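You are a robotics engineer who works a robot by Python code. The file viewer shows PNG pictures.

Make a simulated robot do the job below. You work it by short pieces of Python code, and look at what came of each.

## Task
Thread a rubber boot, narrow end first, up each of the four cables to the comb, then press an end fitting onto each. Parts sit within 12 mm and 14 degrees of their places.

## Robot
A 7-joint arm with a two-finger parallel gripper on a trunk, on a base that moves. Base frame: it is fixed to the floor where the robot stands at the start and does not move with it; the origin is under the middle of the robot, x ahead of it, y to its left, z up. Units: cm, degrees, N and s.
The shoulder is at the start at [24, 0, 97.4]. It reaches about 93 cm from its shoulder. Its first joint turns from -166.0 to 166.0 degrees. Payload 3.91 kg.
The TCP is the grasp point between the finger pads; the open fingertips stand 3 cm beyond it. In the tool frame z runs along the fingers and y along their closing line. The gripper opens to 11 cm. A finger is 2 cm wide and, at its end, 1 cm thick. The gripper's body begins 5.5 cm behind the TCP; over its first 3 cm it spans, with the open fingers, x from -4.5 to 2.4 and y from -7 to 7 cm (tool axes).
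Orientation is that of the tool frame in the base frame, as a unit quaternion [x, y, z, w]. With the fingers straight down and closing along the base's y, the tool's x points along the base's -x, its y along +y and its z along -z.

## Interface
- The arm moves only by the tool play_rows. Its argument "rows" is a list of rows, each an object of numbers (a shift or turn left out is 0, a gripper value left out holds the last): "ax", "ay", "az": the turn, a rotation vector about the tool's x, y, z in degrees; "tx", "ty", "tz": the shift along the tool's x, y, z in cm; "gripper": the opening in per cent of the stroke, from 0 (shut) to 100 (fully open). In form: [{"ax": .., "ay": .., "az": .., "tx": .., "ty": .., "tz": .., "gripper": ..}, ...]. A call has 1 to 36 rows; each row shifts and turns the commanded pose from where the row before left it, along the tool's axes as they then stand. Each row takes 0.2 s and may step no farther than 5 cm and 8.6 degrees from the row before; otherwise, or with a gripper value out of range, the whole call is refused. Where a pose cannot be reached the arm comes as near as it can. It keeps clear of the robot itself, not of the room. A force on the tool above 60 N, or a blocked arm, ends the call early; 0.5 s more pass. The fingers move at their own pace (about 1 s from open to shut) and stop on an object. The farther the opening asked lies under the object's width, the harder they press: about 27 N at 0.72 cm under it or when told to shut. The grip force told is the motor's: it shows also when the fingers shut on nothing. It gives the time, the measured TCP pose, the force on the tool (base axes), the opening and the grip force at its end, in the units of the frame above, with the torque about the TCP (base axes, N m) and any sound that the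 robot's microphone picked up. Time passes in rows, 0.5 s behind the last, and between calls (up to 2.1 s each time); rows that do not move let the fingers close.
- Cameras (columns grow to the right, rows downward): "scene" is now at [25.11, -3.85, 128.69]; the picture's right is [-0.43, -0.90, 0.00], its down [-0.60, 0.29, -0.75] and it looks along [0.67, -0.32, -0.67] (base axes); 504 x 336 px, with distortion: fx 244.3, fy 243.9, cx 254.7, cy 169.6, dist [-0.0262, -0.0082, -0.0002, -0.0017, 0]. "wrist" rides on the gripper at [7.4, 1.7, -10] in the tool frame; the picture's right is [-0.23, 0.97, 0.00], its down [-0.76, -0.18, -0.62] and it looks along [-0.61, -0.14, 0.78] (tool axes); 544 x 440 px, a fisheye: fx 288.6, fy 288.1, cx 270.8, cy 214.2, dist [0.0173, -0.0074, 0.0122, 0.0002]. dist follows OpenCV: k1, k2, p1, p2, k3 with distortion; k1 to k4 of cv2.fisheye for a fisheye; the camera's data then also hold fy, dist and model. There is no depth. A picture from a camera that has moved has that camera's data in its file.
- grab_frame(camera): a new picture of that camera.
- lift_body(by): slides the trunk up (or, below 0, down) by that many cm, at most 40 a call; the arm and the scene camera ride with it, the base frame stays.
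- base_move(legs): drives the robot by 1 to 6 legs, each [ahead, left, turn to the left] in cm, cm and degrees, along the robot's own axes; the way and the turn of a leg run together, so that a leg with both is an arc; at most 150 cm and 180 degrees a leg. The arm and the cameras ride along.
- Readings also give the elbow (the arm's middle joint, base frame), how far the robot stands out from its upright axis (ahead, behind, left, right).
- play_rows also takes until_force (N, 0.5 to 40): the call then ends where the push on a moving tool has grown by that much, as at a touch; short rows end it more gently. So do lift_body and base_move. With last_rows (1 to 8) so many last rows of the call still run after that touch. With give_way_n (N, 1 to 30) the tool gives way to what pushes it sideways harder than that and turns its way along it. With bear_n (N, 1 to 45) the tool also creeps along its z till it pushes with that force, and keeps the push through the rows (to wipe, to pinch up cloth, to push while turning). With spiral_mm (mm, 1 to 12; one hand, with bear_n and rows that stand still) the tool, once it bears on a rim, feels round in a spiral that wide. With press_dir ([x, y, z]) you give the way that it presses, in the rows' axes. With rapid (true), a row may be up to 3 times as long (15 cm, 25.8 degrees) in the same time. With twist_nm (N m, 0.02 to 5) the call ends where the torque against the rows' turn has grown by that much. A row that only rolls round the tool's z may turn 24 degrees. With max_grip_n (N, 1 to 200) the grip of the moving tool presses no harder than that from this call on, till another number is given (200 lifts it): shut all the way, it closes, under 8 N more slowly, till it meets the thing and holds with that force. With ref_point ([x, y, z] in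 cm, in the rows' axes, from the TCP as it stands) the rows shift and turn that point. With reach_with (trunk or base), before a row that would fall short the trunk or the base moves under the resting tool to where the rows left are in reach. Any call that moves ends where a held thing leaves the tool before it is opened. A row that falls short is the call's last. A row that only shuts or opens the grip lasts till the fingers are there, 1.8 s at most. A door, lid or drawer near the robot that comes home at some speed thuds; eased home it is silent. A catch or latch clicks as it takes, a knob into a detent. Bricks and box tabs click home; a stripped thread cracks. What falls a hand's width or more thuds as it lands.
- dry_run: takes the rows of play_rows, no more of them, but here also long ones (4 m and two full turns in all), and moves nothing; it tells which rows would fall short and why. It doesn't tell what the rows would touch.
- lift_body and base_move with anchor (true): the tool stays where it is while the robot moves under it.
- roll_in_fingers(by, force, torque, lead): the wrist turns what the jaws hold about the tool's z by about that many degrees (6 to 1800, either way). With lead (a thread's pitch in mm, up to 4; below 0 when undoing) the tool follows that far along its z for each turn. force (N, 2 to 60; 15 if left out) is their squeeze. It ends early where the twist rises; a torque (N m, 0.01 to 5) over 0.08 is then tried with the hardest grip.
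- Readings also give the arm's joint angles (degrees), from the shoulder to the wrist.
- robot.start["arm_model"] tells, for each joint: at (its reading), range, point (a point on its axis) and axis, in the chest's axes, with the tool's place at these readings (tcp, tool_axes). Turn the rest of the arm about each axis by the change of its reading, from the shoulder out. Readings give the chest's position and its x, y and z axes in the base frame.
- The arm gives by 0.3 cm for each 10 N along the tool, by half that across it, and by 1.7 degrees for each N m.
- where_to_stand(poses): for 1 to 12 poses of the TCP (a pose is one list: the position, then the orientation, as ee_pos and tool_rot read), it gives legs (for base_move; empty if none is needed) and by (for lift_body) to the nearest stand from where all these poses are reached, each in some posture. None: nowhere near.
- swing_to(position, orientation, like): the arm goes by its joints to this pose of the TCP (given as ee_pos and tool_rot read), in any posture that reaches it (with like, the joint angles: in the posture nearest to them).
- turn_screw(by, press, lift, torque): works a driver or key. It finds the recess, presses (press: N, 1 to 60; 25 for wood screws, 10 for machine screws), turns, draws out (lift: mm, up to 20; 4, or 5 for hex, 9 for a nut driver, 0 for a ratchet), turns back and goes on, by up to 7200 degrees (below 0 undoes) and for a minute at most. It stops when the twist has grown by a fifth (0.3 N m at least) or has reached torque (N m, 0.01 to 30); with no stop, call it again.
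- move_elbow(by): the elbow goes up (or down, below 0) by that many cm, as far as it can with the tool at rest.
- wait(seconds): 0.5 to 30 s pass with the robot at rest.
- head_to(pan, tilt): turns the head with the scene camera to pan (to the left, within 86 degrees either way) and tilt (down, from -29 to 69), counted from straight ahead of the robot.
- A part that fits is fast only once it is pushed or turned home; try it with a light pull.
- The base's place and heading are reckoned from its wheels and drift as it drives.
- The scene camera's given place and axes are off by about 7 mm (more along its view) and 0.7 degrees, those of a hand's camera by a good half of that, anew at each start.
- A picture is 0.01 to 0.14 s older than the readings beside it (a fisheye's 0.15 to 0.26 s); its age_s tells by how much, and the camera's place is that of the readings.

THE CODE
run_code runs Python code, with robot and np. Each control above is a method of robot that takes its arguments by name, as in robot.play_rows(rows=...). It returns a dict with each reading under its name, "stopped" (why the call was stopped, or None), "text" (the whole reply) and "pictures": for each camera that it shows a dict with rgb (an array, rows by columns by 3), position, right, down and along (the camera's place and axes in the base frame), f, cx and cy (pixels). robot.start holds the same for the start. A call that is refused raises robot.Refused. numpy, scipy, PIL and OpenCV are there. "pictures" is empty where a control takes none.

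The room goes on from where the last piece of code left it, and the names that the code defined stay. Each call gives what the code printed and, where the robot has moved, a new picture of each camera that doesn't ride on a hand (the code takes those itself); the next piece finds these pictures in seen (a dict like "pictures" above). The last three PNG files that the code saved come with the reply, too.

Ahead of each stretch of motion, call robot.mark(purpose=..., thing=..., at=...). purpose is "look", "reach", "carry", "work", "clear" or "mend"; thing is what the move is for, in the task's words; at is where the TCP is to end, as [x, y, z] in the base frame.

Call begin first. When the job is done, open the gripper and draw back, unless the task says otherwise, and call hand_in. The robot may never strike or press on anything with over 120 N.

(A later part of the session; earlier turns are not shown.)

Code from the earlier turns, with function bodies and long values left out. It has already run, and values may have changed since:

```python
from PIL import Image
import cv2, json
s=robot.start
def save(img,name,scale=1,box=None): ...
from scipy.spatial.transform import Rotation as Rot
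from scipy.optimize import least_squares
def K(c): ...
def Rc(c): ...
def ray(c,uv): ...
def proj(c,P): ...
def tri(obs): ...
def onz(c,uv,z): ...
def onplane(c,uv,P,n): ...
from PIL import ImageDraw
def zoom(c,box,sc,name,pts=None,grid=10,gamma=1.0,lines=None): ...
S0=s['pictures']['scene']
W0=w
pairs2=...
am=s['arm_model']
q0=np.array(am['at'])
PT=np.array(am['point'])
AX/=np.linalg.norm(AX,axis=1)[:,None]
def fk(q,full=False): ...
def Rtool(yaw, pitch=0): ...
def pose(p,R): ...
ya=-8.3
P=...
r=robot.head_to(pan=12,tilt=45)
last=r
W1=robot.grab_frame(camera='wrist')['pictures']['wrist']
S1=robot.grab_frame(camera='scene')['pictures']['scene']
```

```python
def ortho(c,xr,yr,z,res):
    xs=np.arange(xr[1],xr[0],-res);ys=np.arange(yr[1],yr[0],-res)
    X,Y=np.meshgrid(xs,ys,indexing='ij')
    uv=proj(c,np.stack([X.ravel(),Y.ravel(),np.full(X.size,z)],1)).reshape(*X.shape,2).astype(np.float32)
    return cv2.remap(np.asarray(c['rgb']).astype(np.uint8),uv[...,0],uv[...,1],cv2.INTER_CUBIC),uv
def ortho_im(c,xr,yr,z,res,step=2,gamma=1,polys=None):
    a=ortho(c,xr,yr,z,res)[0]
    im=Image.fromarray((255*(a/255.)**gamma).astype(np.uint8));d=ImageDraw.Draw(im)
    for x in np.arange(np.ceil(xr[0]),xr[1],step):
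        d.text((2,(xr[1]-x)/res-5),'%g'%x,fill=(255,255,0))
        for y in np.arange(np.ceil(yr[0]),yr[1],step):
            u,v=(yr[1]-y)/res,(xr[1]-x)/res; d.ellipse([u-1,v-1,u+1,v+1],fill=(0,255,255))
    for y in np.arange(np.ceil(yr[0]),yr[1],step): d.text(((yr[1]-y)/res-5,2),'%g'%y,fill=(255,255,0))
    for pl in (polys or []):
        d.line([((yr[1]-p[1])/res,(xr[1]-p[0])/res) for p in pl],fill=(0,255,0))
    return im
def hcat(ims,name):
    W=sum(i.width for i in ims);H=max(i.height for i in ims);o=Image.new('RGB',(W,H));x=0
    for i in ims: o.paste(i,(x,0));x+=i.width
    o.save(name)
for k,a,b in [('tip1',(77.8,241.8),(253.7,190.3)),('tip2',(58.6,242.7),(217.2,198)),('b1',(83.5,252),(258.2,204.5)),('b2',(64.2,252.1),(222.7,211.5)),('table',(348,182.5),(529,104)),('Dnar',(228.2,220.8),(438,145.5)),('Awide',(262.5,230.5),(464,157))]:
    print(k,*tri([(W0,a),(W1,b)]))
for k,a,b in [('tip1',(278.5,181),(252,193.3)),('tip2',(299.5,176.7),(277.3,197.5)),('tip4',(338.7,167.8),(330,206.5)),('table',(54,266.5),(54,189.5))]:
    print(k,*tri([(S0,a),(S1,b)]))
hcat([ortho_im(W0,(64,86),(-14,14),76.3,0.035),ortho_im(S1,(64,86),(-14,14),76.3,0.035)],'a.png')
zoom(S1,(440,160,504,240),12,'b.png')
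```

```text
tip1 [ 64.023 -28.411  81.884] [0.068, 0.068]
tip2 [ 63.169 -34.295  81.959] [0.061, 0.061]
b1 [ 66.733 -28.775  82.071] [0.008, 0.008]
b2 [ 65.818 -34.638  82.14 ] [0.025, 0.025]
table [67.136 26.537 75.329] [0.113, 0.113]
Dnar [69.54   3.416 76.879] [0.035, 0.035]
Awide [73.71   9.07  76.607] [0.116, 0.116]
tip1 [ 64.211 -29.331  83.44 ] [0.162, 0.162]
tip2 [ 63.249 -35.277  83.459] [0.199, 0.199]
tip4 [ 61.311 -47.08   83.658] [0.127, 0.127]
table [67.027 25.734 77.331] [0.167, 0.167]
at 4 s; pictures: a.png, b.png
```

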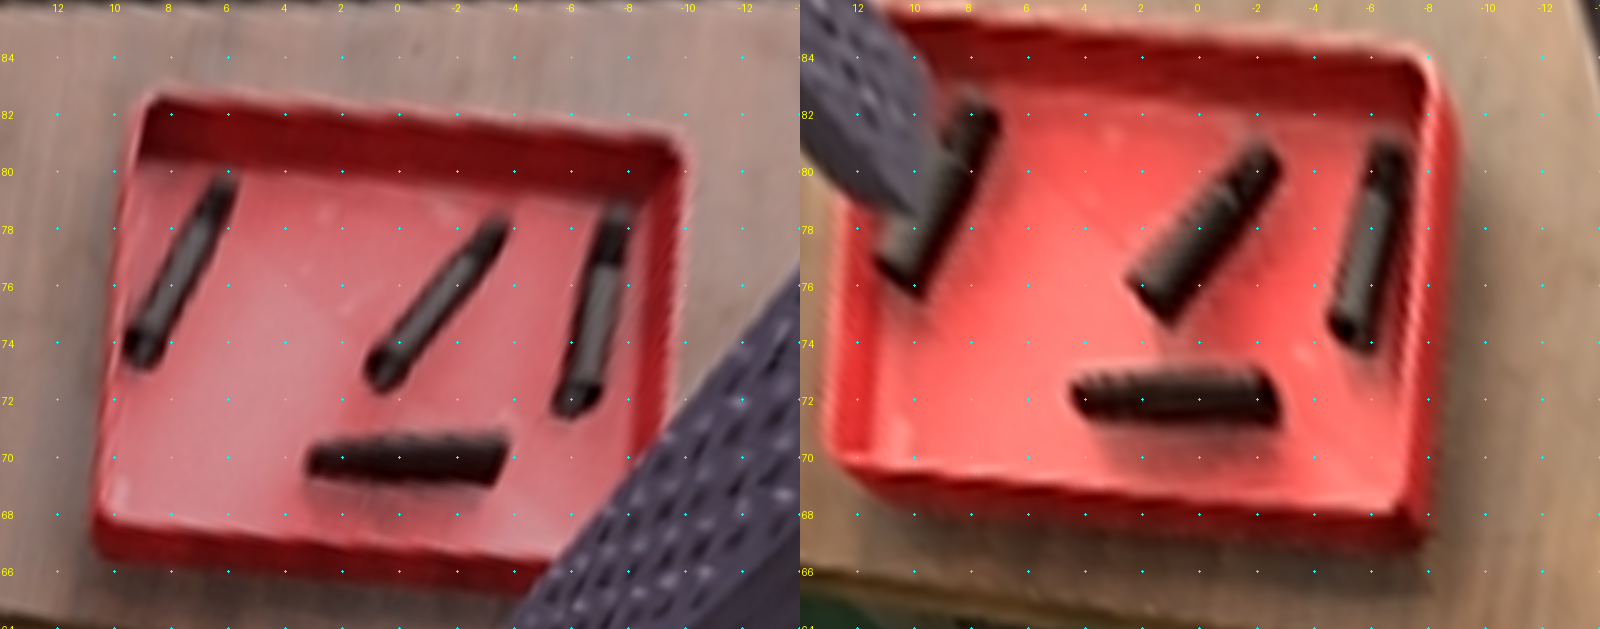

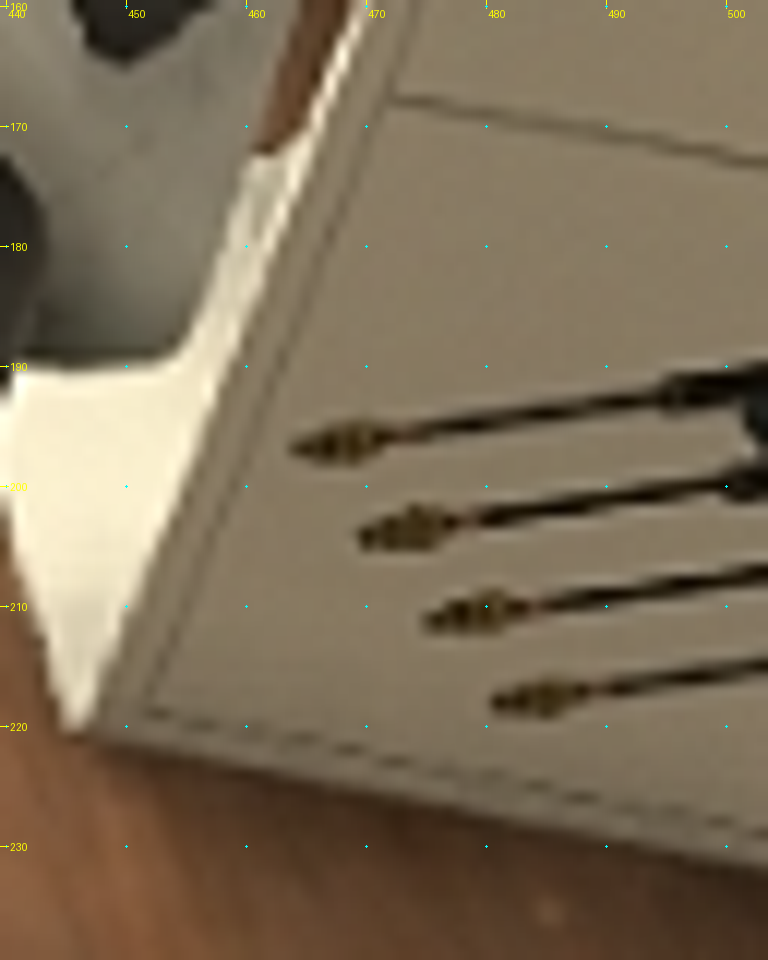

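```python
from scipy.spatial.transform import Slerp
CMD={'p':np.array([49.32,-19.63,108.49]),'R':Rtool(171.52),'g':100.}
LOG=[];FR=[]
def rows_from(ps,Rs,gs):
    rows=[];p=CMD['p'];R=CMD['R']
    for p2,R2,g in zip(ps,Rs,gs):
        t=R.T@(p2-p);a=Rot.from_matrix(R.T@R2).as_rotvec(degrees=True)
        rows.append(dict(tx=float(t[0]),ty=float(t[1]),tz=float(t[2]),ax=float(a[0]),ay=float(a[1]),az=float(a[2]),gripper=float(g)));p,R=p2,R2
    return rows
def curve(pts,blend):
    pts=[np.array(p,float) for p in pts];out=[pts[0]]
    for i in range(1,len(pts)-1):
        a,b,c=pts[i-1:i+2];la=np.linalg.norm(b-a);lc=np.linalg.norm(c-b)
        da=min(blend,la*(0.7 if i==1 else .5));dc=min(blend,lc*(0.7 if i==len(pts)-2 else .5))
        A=b+(a-b)/la*da;C=b+(c-b)/lc*dc
        out+=[(1-t)**2*A+2*t*(1-t)*b+t*t*C for t in np.linspace(0,1,30)]
    out.append(pts[-1]);out=np.array(out)
    sl=np.r_[0,np.cumsum(np.linalg.norm(np.diff(out,axis=0),axis=1)+1e-9)]
    return (lambda u:np.stack([np.interp(u*sl[-1],sl,out[:,k]) for k in range(3)],-1)),sl[-1]
def ease(n,a=0.25):
    t=(np.arange(n)+.5)/n;v=np.minimum(1,np.minimum(t,1-t)/a+0.1);u=np.cumsum(v);return u/u[-1]
def plan(pts,R=None,g=None,v=4.0,w=8.0,blend=6,rs=(0,1),gs=(0,1),nmin=1):
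    R=CMD['R'] if R is None else R;g=CMD['g'] if g is None else g
    f,L=curve([CMD['p']]+list(pts),blend)
    rv=Rot.from_matrix(CMD['R'].T@R).as_rotvec()
    for n in range(nmin,200):
        u=ease(n);ur=np.clip((u-rs[0])/(rs[1]-rs[0]),0,1)
        if np.diff(np.r_[0,u]).max()*L<=v and np.degrees(np.diff(np.r_[0,ur]).max()*np.linalg.norm(rv))<=w: break
    ug=np.clip((u-gs[0])/(gs[1]-gs[0]),0,1)
    return list(f(u)),[CMD['R']@Rot.from_rotvec(rv*x).as_matrix() for x in ur],list(CMD['g']+(g-CMD['g'])*ug)
CH=dict(p=np.array([16.1,-32.3,97.4]),R=Rot.from_euler('z',-8.48,degrees=True).as_matrix())
def fkw(r):
    p,T=fk(r['joint angles']);return CH['p']+CH['R']@p,CH['R']@T
def rep(r):
    pf,Tf=fkw(r)
    print('t',r['time'],'stop',r['stopped'],'| cmd',CMD['p'],'ee-cmd',np.array(r['ee_pos'])-CMD['p'],'fk-cmd',pf-CMD['p'],'drot',(Rot.from_quat(r['tool_rot'])*Rot.from_matrix(CMD['R']).inv()).as_rotvec(degrees=True).round(2))
    print('   F',r['force'],'M',r['moment'],'w',r['width'],'gf',r['gripper_force'],'q',r['joint angles'],'elbow',r['elbow'],'chest',r['chest position'],r['trunk travel left (down, up)'])
    known=('time','ee_pos','tool_rot','force:','moment','width','gripper_force','joint angles','elbow','trunk travel','robot x','stands out','chest','head pan')
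    for l in r['text'].split('\n'):
        if not l.startswith(known): print('   >>',l)
def play(pl,**kw):
    global last
    ps,Rs,gs=pl
    assert len(ps)<=36,len(ps)
    r=robot.play_rows(rows=rows_from(ps,Rs,gs),**kw)
    CMD.update(p=np.array(ps[-1]),R=Rs[-1],g=gs[-1]);last=r;rep(r)
    LOG.append((dict(CMD),{k:v for k,v in r.items() if k!='pictures'}))
    if r['stopped']: print('!!! STOPPED: CMD needs resync')
    return r
def cat(*pls): return tuple(sum((list(p[i]) for p in pls),[]) for i in range(3))
def dry(pl): print(robot.dry_run(rows=rows_from(*pl))['text'])
def snap(n=6,cam='wrist'):
    cs=[robot.grab_frame(camera=cam)['pictures'][cam] for _ in range(n)]
    c=dict(cs[-1]);c['rgb']=np.mean([np.asarray(x['rgb'],np.float32) for x in cs],0)
    c['sd']=float(np.std([np.asarray(x['rgb'],np.float32) for x in cs],0).mean());c['psd']=np.std([x['position'] for x in cs],0)
    c['cmd']=dict(CMD);c['read']={k:v for k,v in last.items() if k!='pictures'};c['cam']=cam
    FR.append(c);print('frame',len(FR)-1,cam,'noise',round(c['sd'],2),'cam in cmd tool',CMD['R'].T@(c['position']-CMD['p']),c['psd']);return c
pl=plan([[69.8,-0.6,89]],Rtool(90),g=28,v=4.5)
print(len(pl[0]));dry(pl)
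robot.mark(purpose='reach',thing='rubber boot',at=[69.8,-0.6,78.8])
r=play(pl);print(r['pictures'].keys())
c=snap();save(c['rgb'],'w.png',2)
```

```text
13
every row is in reach
t 7.8 stop None | cmd [69.8 -0.6 89. ] ee-cmd [-0.13  0.07  0.2 ] fk-cmd [-0.136  0.077  0.144] drot [ 0.    0.   -0.08]
   F [0.2, -0.1, 0.0] M [0.01, 0.01, -0.03] w 2.98 gf 0.1 q [0.2, 108.3, -90.5, 89.2, -71.8, 89.8, -9.5] elbow [60.3, -35.4, 108.71] chest [16.1, -32.29, 97.41] [-48.9, 19.4]
   >> joints allow a turn about the tool's z of: [190.0, -160.0]
dict_keys([])
frame 0 wrist noise 3.46 cam in cmd tool [  7.38   1.53 -10.1 ] [0. 0. 0.]
at 8 s; pictures: scene, w.png
```

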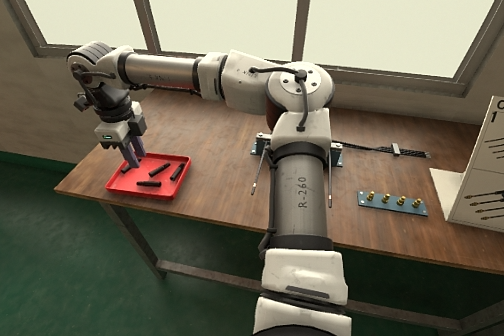

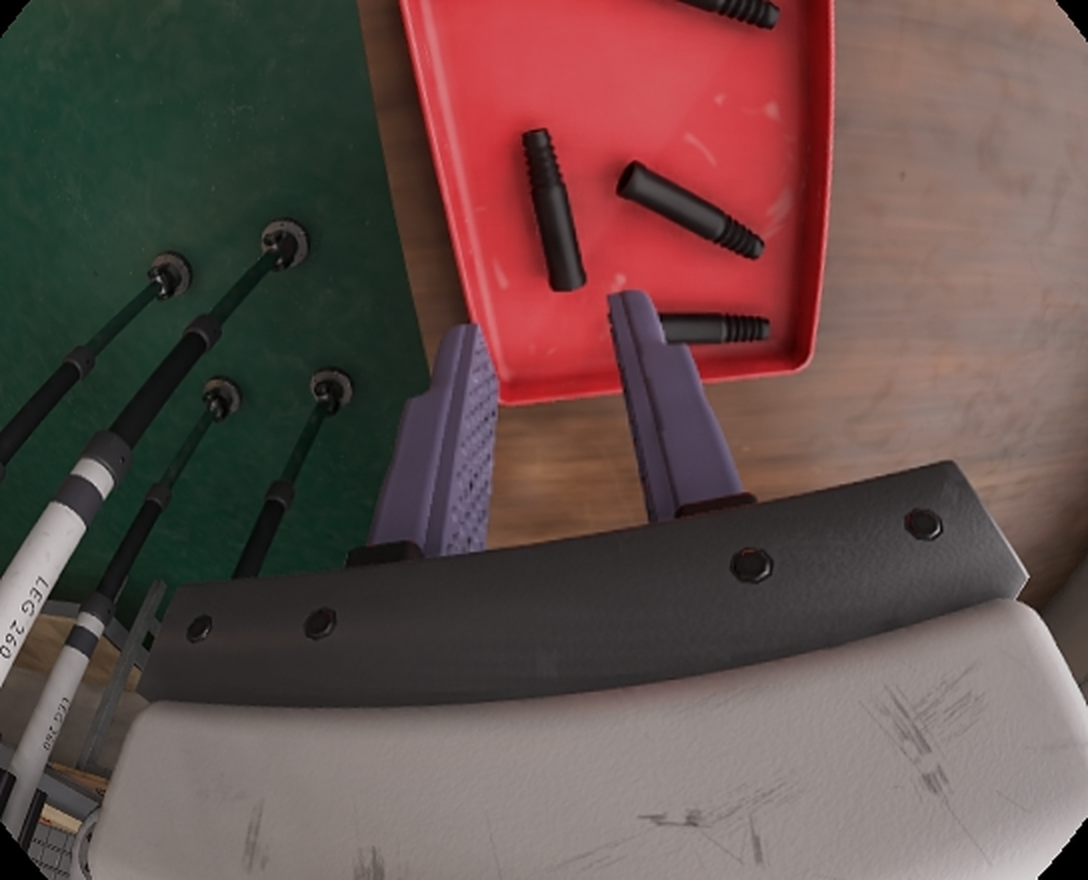

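```python
S2=snap(8,'scene')
F0=FR[0]
zoom(F0,(250,50,400,180),8,'a.png',gamma=0.7)
zoom(F0,(190,135,390,285),6,'b.png',gamma=0.8)
zoom(S2,(350,180,435,225),14,'c.png')
```

```text
frame 1 scene noise 0.71 cam in cmd tool [-31.61 -42.05 -39.23] [0. 0. 0.]
at 8 s; pictures: a.png, b.png, c.png
```

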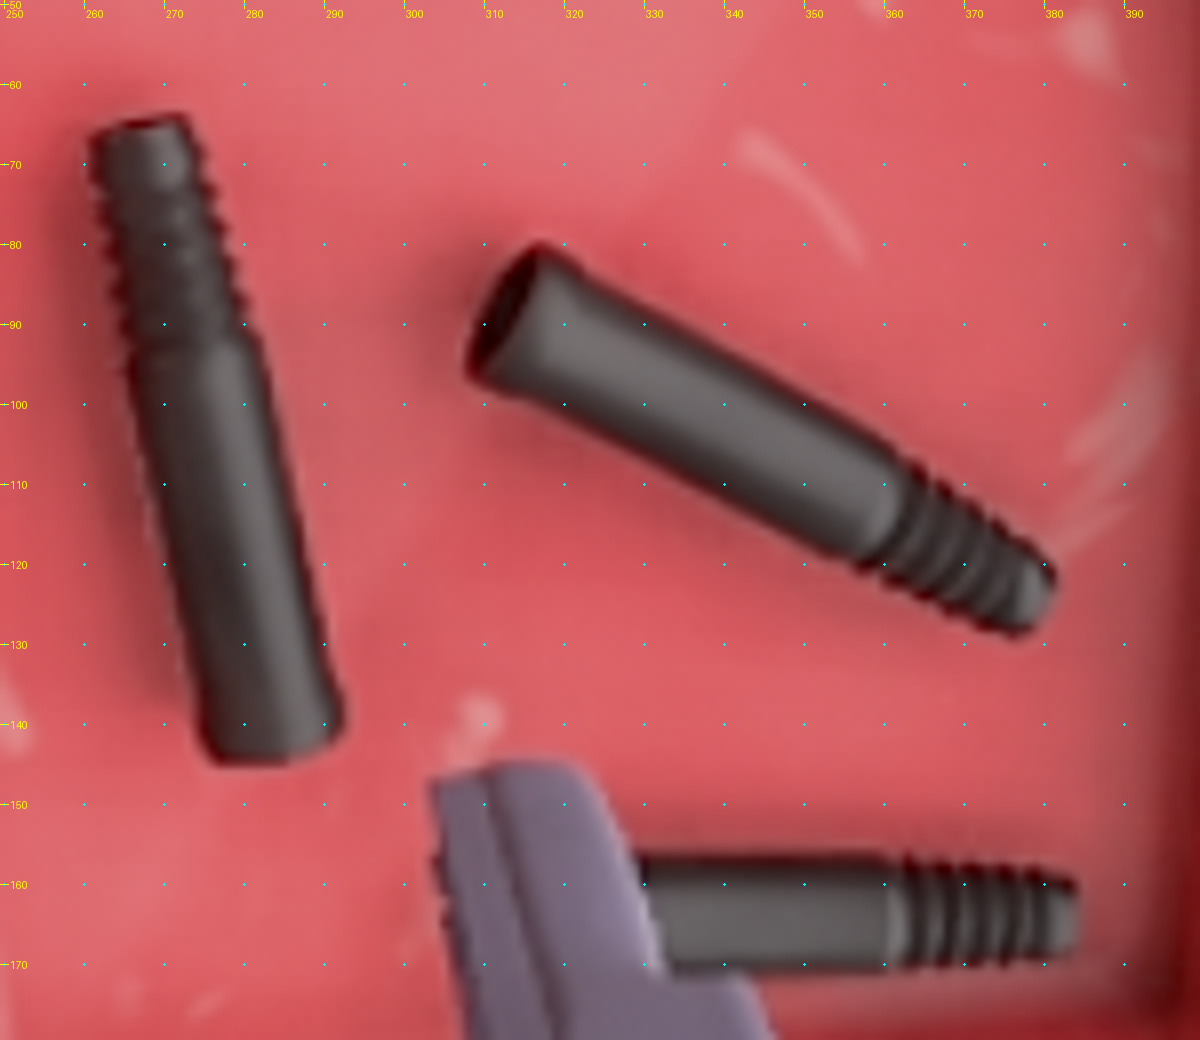

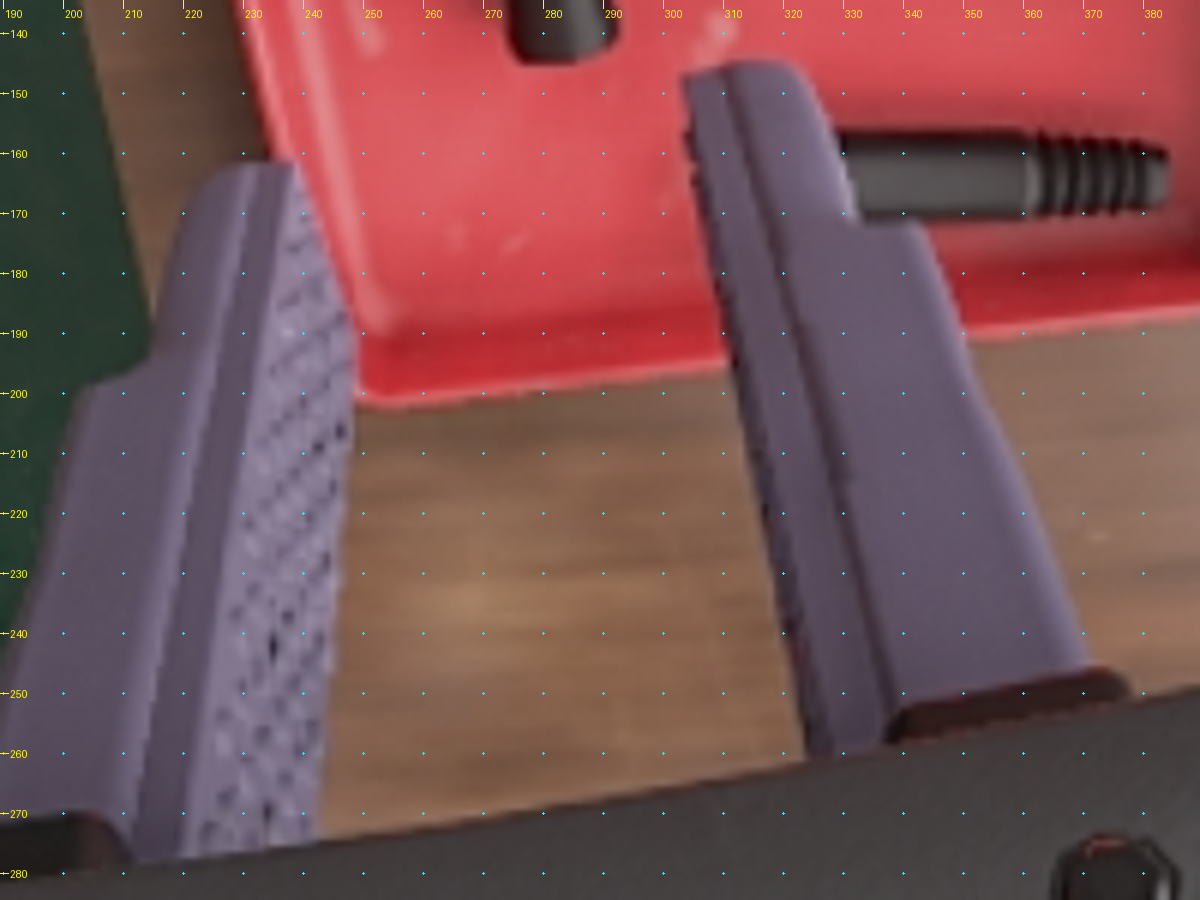

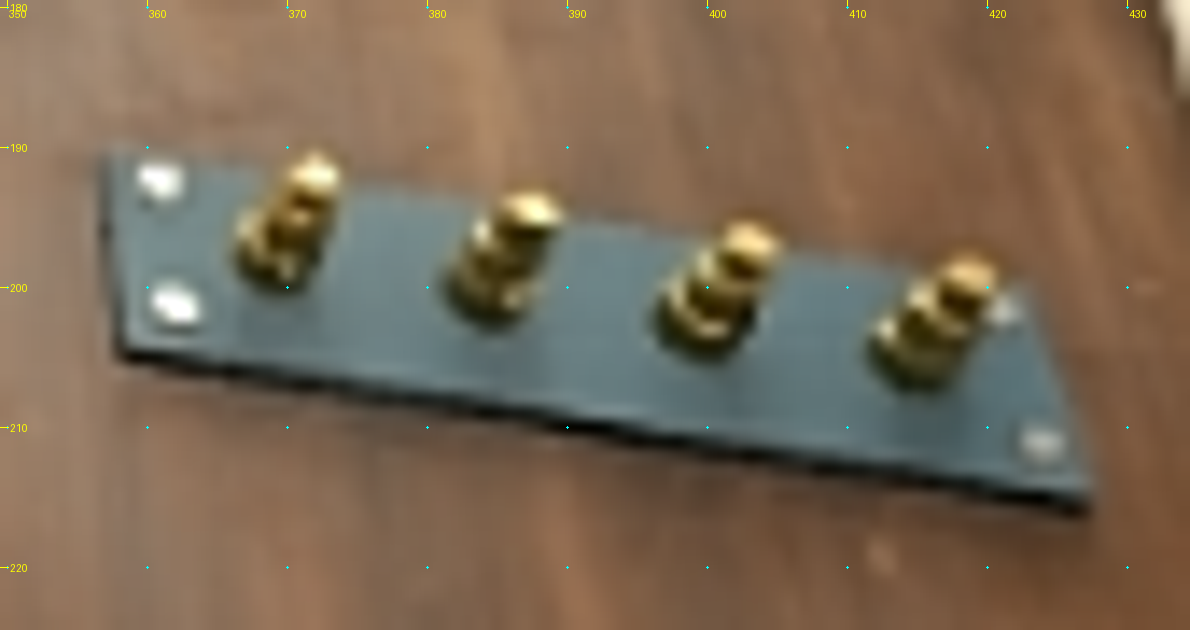

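```python
R0t=np.diag([-1,1,-1.])
Rtc0=R0t.T@Rc(W0);print(Rtc0);print(CMD['R'].T@Rc(F0))
Rtc0=Rot.from_matrix(Rtc0).as_matrix();ttc0=np.array([7.4,1.7,-10.])
def mkcam(base,p,R):
    c=dict(base);c['position']=np.array(p);c['right'],c['down'],c['along']=R.T;return c
TC=mkcam(F0,ttc0,Rtc0)
def fing(wd): return np.array([[sx,sy*wd/2,3] for sy in(-1,1) for sx in (1,-1)])
print(proj(TC,fing(2.98)),proj(TC,fing(11)))
Wm=dict(W0);Wm['rgb']=(W0['rgb'].astype(float)+W1['rgb'])/2
zoom(W0,(150,165,200,225),12,'a1.png',pts=proj(TC,fing(11)),gamma=.7);zoom(W0,(360,120,410,180),12,'a2.png',pts=proj(TC,fing(11)),gamma=.7)
hcat([Image.open('a1.png'),Image.open('a2.png')],'a.png')
import os;os.remove('a1.png');os.remove('a2.png')
for k,a,b in [('Dnar',(228.2,220.8),(266.5,65)),('Dwide',(196.3,226.3),(283.5,141.3)),('Bwide',(220.5,235),(312.4,88.3)),('Bnar',(211.5,253.5),(379,125.3)),('Cnar',(194.3,258),(383,164.3))]:
    print(k,*tri([(W0,a),(F0,b)]))
```

```text
[[-0.226 -0.762 -0.607]
 [ 0.974 -0.177 -0.141]
 [-0.    -0.623  0.782]]
[[-0.229 -0.762 -0.606]
 [ 0.974 -0.179 -0.143]
 [ 0.001 -0.623  0.782]]
[[238.237 162.155]
 [248.707 193.479]
 [295.803 150.194]
 [302.546 183.125]] [[168.947 178.624]
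 [182.86  206.925]
 [373.679 136.468]
 [375.13  170.077]]
Dnar [70.138  3.217 76.064] [0.103, 0.103]
Dwide [70.029 -3.552 76.058] [0.077, 0.077]
Bwide [73.257  0.566 76.15 ] [0.138, 0.138]
Bnar [78.835 -3.883 75.254] [0.039, 0.039]
Cnar [78.957 -7.94  75.693] [0.08, 0.08]
at 8 s; pictures: a.png
```

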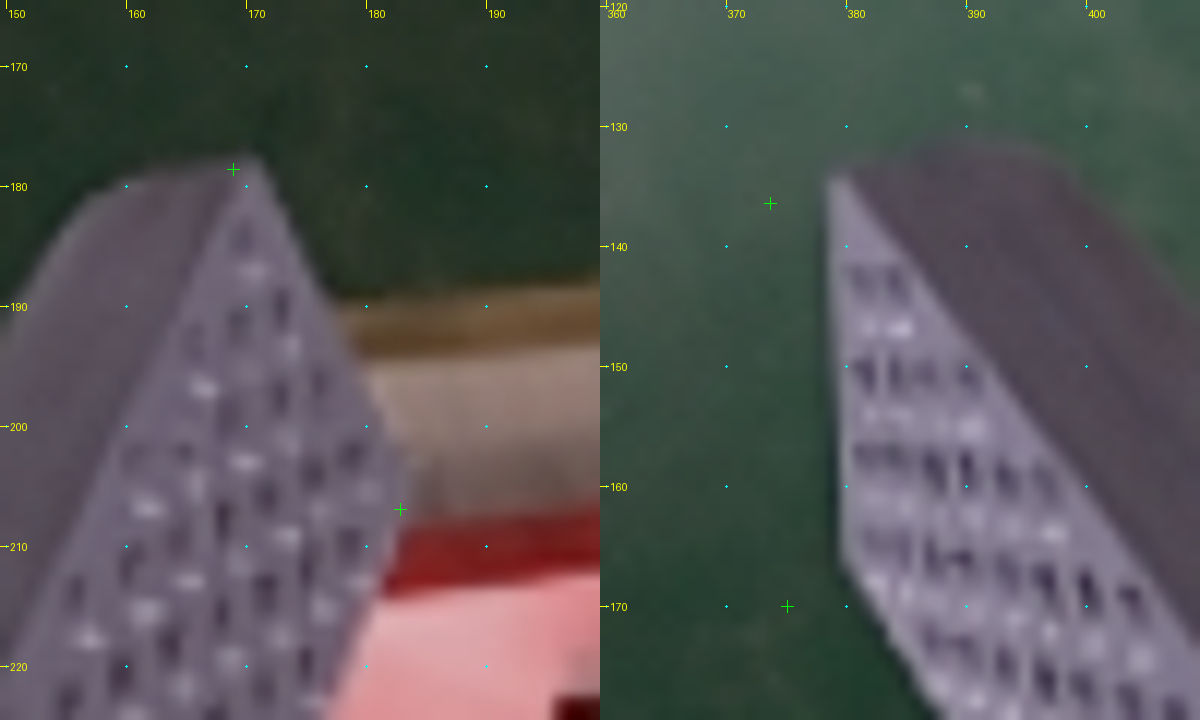

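```python
FOBS=[(2.98,-1,1,(238.3,161.3)),(2.98,-1,-1,(248.8,189)),(2.98,1,1,(303,146.8)),(11,-1,1,(171,177.3)),(11,-1,-1,(184,203.3)),(11,1,1,(378.2,134)),(11,1,-1,(379.4,166))]
def fres(he,gap,hw,gap2):
    c=mkcam(F0,ttc0+he[:3],Rtc0@Rot.from_rotvec(np.radians(he[3:6])).as_matrix())
    return np.concatenate([proj(c,[sx*hw,sy*(wd+(gap if wd<10 else gap2))/2,3])-uv for wd,sy,sx,uv in FOBS])
o=least_squares(lambda x:np.r_[fres(x[:6],*x[6:])/0.5,x[:3]/0.25,x[3:6]/0.25,(x[7]-1)/0.1,(x[6]-x[8])/0.1],np.r_[np.zeros(6),.3,1,.3])
print(o.x,o.fun)
HE=o.x[:6].copy()
def camat(c,p,R,he=None):
    he=HE if he is None else he
    return mkcam(c,p+R@(ttc0+he[:3]),R@Rtc0@Rot.from_rotvec(np.radians(he[3:6])).as_matrix())
A0=camat(W0,np.array([44.93,17.46,108.5]),R0t);A1=camat(W1,np.array([49.32,-19.66,108.49]),Rtool(171.52));A2=camat(F0,np.array([69.66,-0.56,89.14]),Rtool(89.93))
for k,a,b in [('Dnar',(228.2,220.8),(266.5,65)),('Dwide',(196.3,226.3),(283.5,141.3)),('Bwide',(220.5,235),(312.4,88.3)),('Bnar',(211.5,253.5),(379,125.3)),('Cnar',(194.3,258),(383,164.3))]:
    print(k,*tri([(A0,a),(A2,b)]),onz(A2,b,75.9))
print(np.linalg.norm(onz(A2,(267.8,110),75.9)-onz(A2,(284.8,106.3),75.9)),np.linalg.norm(onz(A2,(260.5,66.5),75.9)-onz(A2,(272.8,63.8),75.9)))
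```

```text
[ 0.018 -0.156 -0.283 -0.07  -0.078  0.08   0.403  0.942  0.336] [ 0.678 -1.169 -0.82   1.697 -0.283  1.101  0.122 -0.744 -0.166  0.025  0.192  0.33   0.17  -1.19   0.071 -0.622 -1.134 -0.279 -0.31   0.321 -0.581  0.667]
Dnar [70.007  3.204 76.653] [0.198, 0.198] [70.023  3.283 75.9  ]
Dwide [69.903 -3.549 76.581] [0.186, 0.186] [69.888 -3.651 75.9  ]
Bwide [73.094  0.571 76.748] [0.24, 0.24] [73.215  0.587 75.9  ]
Bnar [78.635 -3.864 75.84 ] [0.075, 0.075] [78.616 -3.755 75.9  ]
Cnar [78.799 -7.948 76.194] [0.197, 0.197] [78.863 -7.901 75.9  ]
1.455404547575591 0.9925762282827182
at 8 s; pictures: none, as the robot has not moved
```

```python
r=play(plan([[70.05,-0.7,81.5]],Rtool(89),g=24,v=3))
c=snap(8);save(c['rgb'],'w.png',2);zoom(c,(230,40,330,190),7,'a.png',gamma=.7)
```

```text
t 9.0 stop None | cmd [70.05 -0.7  81.5 ] ee-cmd [0.03 0.19 0.14] fk-cmd [0.128 0.117 0.186] drot [-0.08 -0.08 -0.13]
   F [0.4, -0.2, 0.9] M [-0.03, -0.02, 0.0] w 2.68 gf 0.1 q [0.0, 103.0, -95.9, 91.0, -77.0, 84.1, -7.7] elbow [61.05, -35.57, 105.3] chest [16.1, -32.3, 97.41] [-48.9, 19.4]
   >> joints allow a turn about the tool's z of: [190.0, -160.0]
frame 2 wrist noise 3.93 cam in cmd tool [  7.434   1.891 -10.18 ] [0. 0. 0.]
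at 9 s; pictures: scene, w.png, a.png
```

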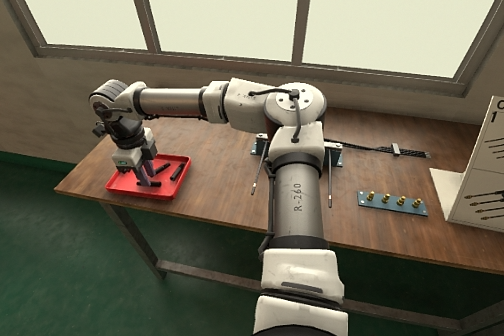

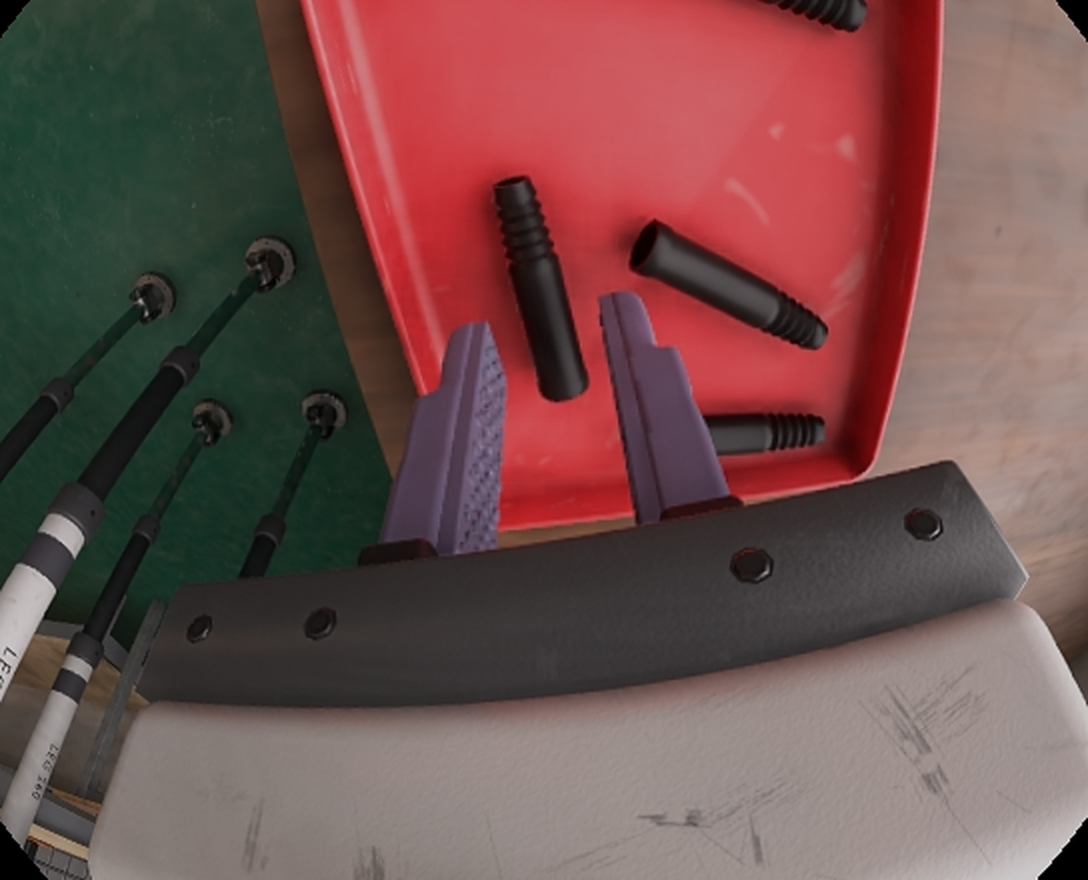

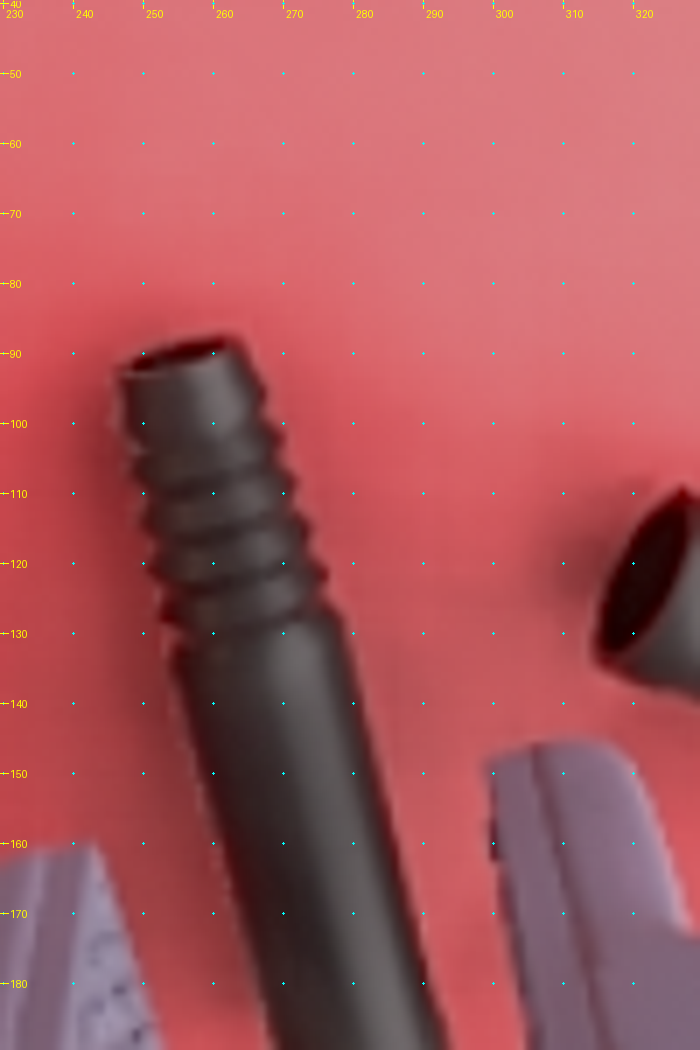

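```python
def best_pose(c):
    r=c['read'];pf,Tf=fkw(r)
    Rr=Rot.concatenate([Rot.from_quat(r['tool_rot']),Rot.from_matrix(Rc(c)@Rtc0.T),Rot.from_matrix(Tf)]).mean().as_matrix()
    pc=c['position']-Rr@ttc0
    return (np.array(r['ee_pos'])+pc+2*pf)/4,Rr
def cam(i):
    c=FR[i];return camat(c,*best_pose(c))
A2=cam(0);A3=cam(2)
print(best_pose(FR[0])[0],best_pose(FR[2])[0])
pp=[('Dnar',(266.5,65),(255,90.2)),('Bwide',(312.4,88.3),(321.3,122))]
zoom(FR[2],(250,100,430,240),7,'a.png',gamma=.7)
from scipy import ndimage as ndi
def samp(img,uv): return ndi.map_coordinates(img,[uv[...,1],uv[...,0]],order=1,mode='nearest')
g0=ndi.gaussian_filter(FR[0]['rgb'][...,0],0.8);g2=ndi.gaussian_filter(FR[2]['rgb'][...,0],1.3)
m=np.zeros(g0.shape,bool);m[55:143,250:386]=True;m[150:174,345:386]=True
gm=ndi.gaussian_gradient_magnitude(FR[0]['rgb'][...,0],1.2);vv,uu=np.nonzero(m&(gm>5))
D=np.array([ray(A2,(u,v))[1] for u,v in zip(uu,vv)])
def f(x):
    P=A2['position']+D*((x[0]-A2['position'][2])/D[:,2])[:,None]+np.array([x[1],x[2],0])
    return samp(g2,proj(A3,P))*x[3]+x[4]-g0[vv,uu]
o=least_squares(f,[76,0,0,1,0],x_scale=[.1,.1,.1,.1,5],diff_step=None);print(o.x,o.fun.std())
h=o.x[0]
print(onz(A3,(255,90.2),h),onz(A2,(266.5,65),h),onz(A2,(283.5,141.3),h))
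```

```text
[69.655 -0.549 89.147] [70.164 -0.589 81.676]
[77.021  0.037 -0.072  1.009  5.484] 13.174276082525617
[70.145  3.386 77.021] [70.082  3.462 77.021] [69.949 -3.143 77.021]
at 9 s; pictures: a.png
```

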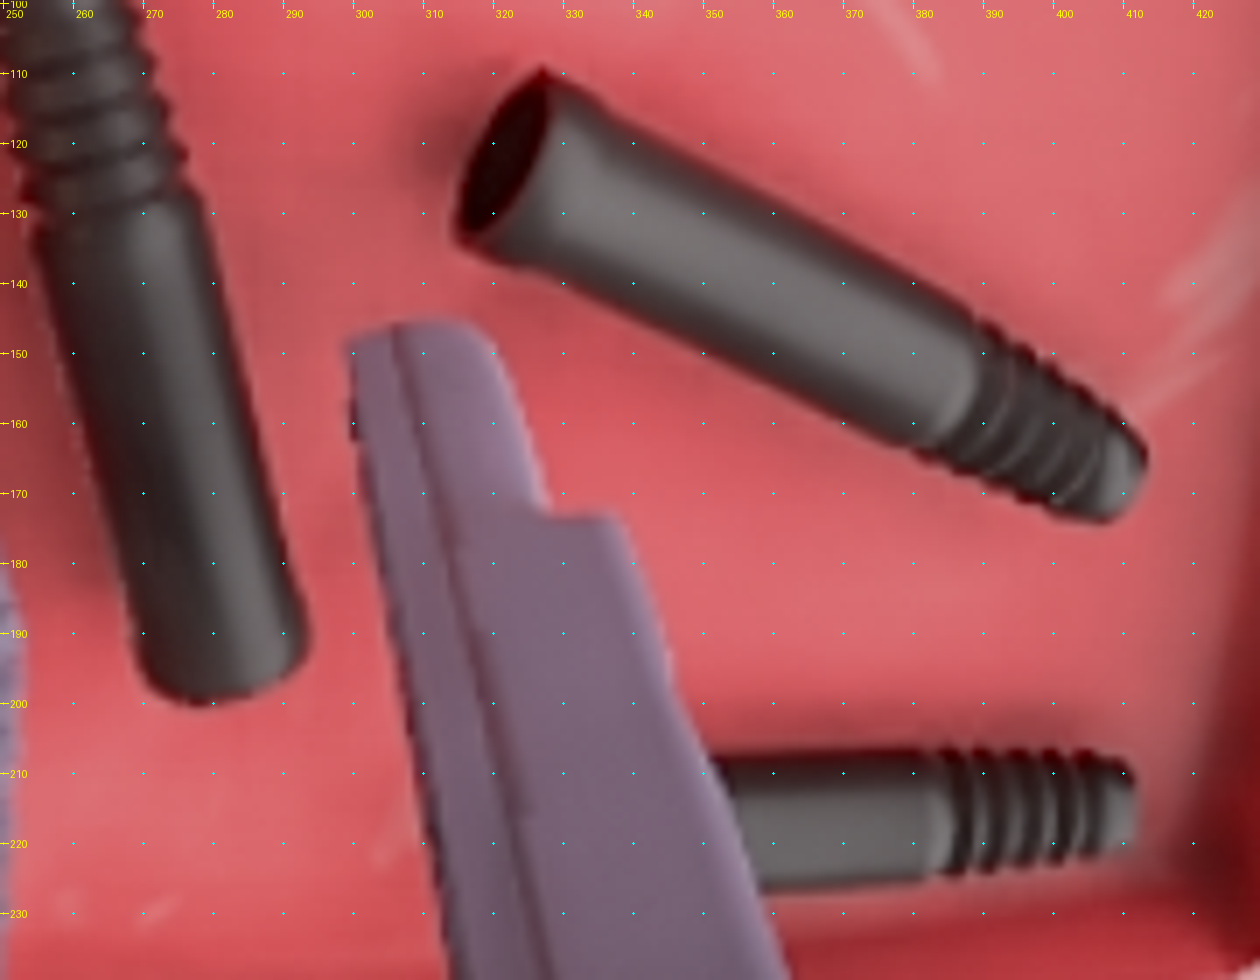

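```python
r=play(plan([[69.97,-0.6,79.1]],Rtool(89),v=0.5),until_force=4)
c=snap(8);save(c['rgb'],'w.png',2)
```

```text
t 10.4 stop None | cmd [69.97 -0.6  79.1 ] ee-cmd [ 0.   -0.01  0.3 ] fk-cmd [-0.076  0.011  0.239] drot [ 0.    0.   -0.13]
   F [0.1, -0.5, 3.1] M [-0.04, 0.07, 0.0] w 2.68 gf 0.0 q [-0.1, 101.4, -97.6, 91.9, -78.7, 82.3, -7.0] elbow [61.49, -35.47, 103.97] chest [16.08, -32.31, 97.42] [-48.9, 19.4]
   >> joints allow a turn about the tool's z of: [190.0, -160.0]
frame 3 wrist noise 2.62 cam in cmd tool [  7.252   1.784 -10.2  ] [0. 0. 0.]
at 10 s; pictures: scene, w.png
```

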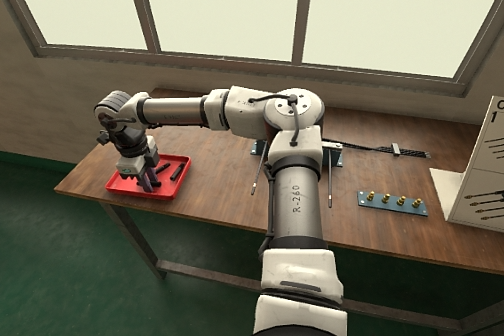

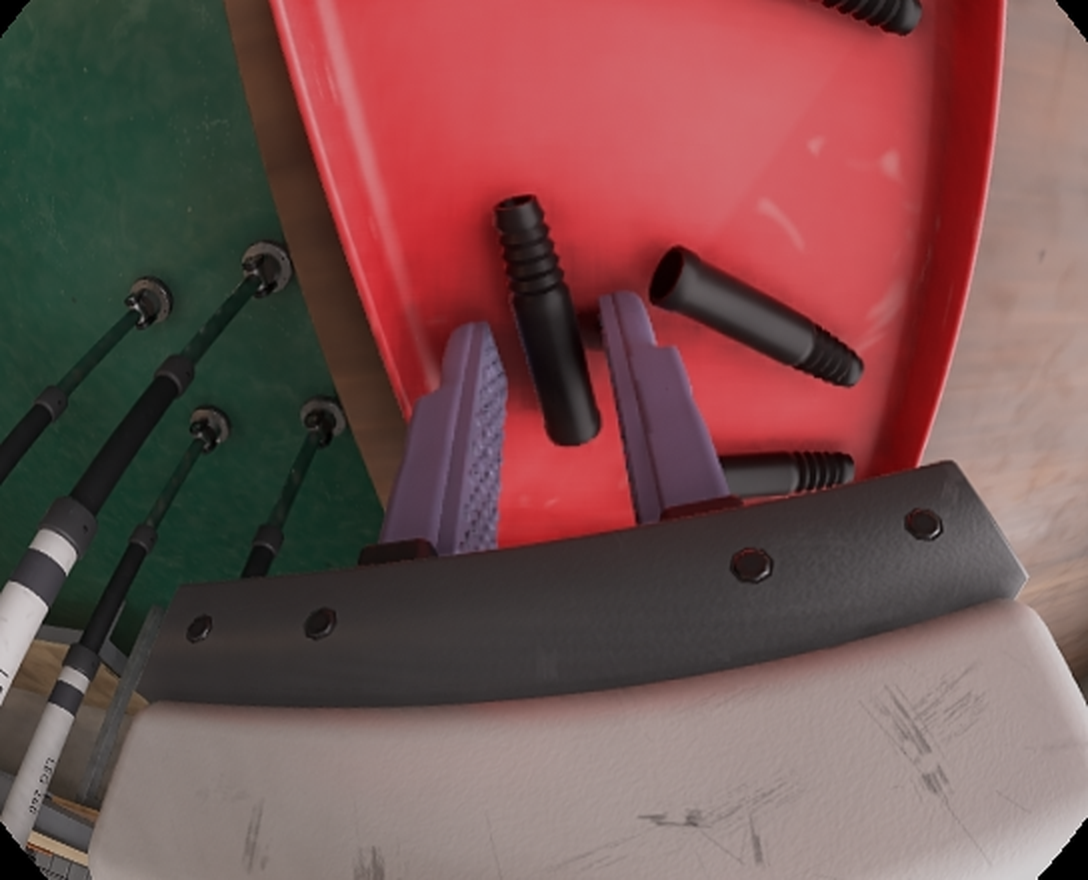

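```python
def hold(n,g=None,p=None):
    g=CMD['g'] if g is None else g;p=CMD['p'] if p is None else np.array(p,float)
    return [p]*n,[CMD['R']]*n,[g]*n
r=play(hold(4,0,[70.05,-0.6,79.3]),max_grip_n=16)
c=snap(10);save(c['rgb'],'w.png',2);zoom(c,(225,85,325,235),7,'a.png',gamma=.7)
```

```text
t 11.4 stop None | cmd [70.05 -0.6  79.3 ] ee-cmd [-0.08  0.    0.12] fk-cmd [-0.1    0.015  0.106] drot [ 0.    0.   -0.13]
   F [-0.4, -0.4, 0.3] M [0.01, 0.01, -0.01] w 1.35 gf 15.1 q [0.0, 101.4, -97.5, 91.9, -78.7, 82.2, -7.0] elbow [61.49, -35.47, 103.97] chest [16.09, -32.3, 97.41] [-48.9, 19.4]
   >> mean force: [0.2, 0.07, 0.94]
   >> joints allow a turn about the tool's z of: [190.0, -160.0]
frame 4 wrist noise 4.12 cam in cmd tool [  7.251   1.694 -10.03 ] [0. 0. 0.]
at 11 s; pictures: scene, w.png, a.png
```

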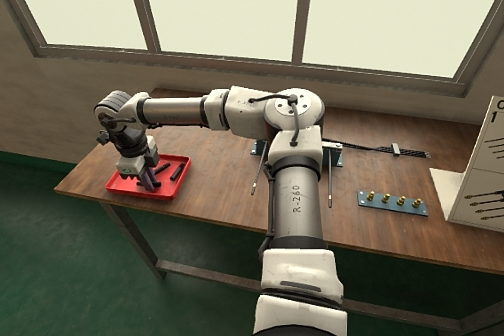

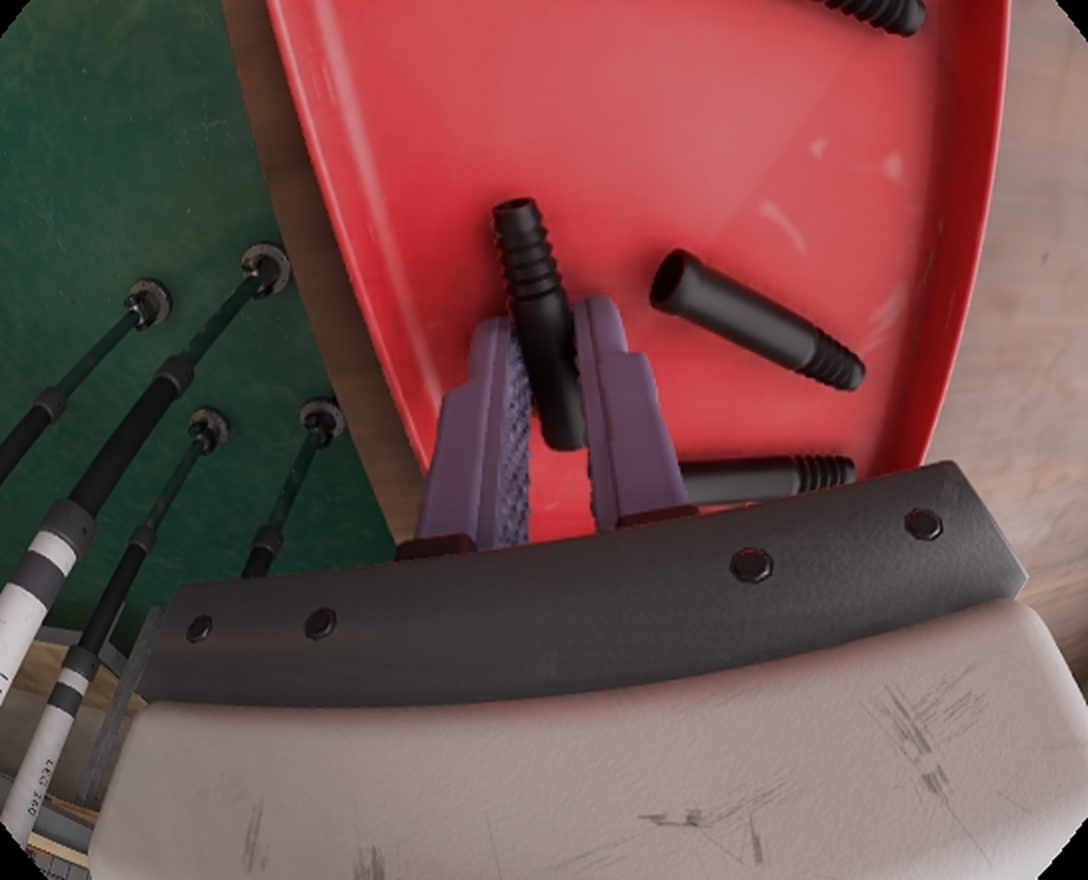

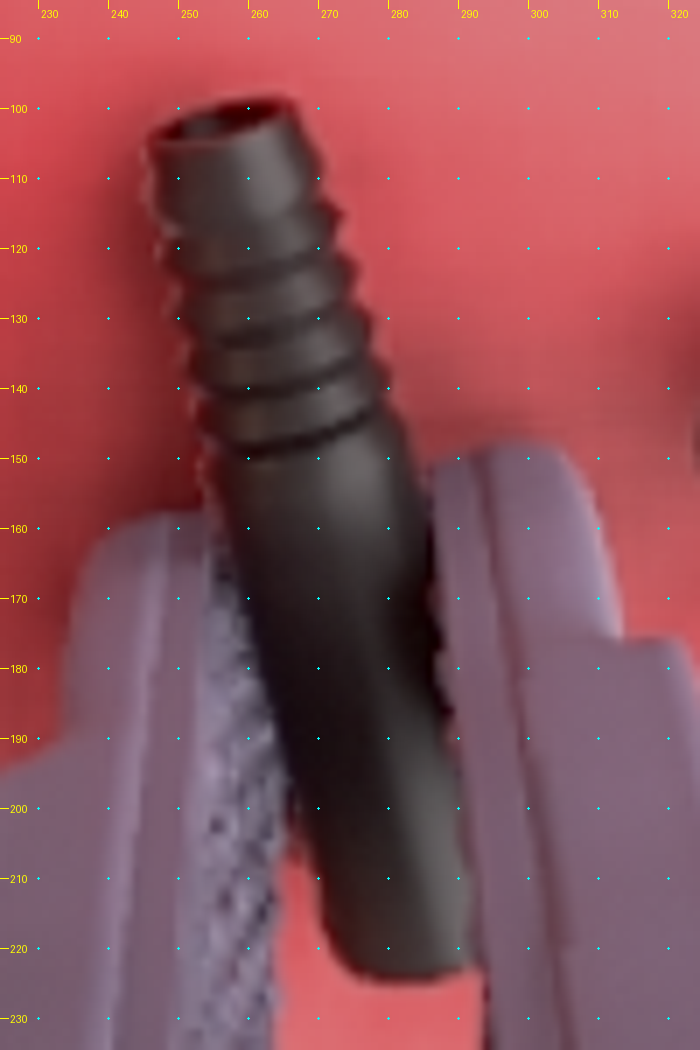

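```python
robot.mark(purpose='carry',thing='rubber boot',at=[59.1,-27.7,84.5])
pl=plan([[69.8,-0.9,86.5],[60.3,-18,86.5]],Rtool(-8.3),rs=(0.1,1),blend=3.5)
print(len(pl[0]));dry(pl)
r=play(pl)
c=snap(12);save(c['rgb'],'w.png',2)
```

```text
17
every row is in reach
t 15.3 stop None | cmd [ 60.3 -18.   86.5] ee-cmd [0.02 0.28 0.1 ] fk-cmd [0.046 0.154 0.106] drot [ 0.23 -0.02  0.15]
   F [-0.5, -0.1, -0.1] M [0.02, -0.01, 0.02] w 1.35 gf 15.5 q [32.4, 108.0, -82.7, 125.8, -71.2, 85.2, 93.4] elbow [54.17, -53.4, 109.07] chest [16.1, -32.29, 97.37] [-48.9, 19.4]
   >> joints allow a turn about the tool's z of: [80.0, -270.0]
frame 5 wrist noise 5.01 cam in cmd tool [  7.401   1.548 -10.14 ] [0. 0. 0.]
at 15 s; pictures: scene, w.png
```

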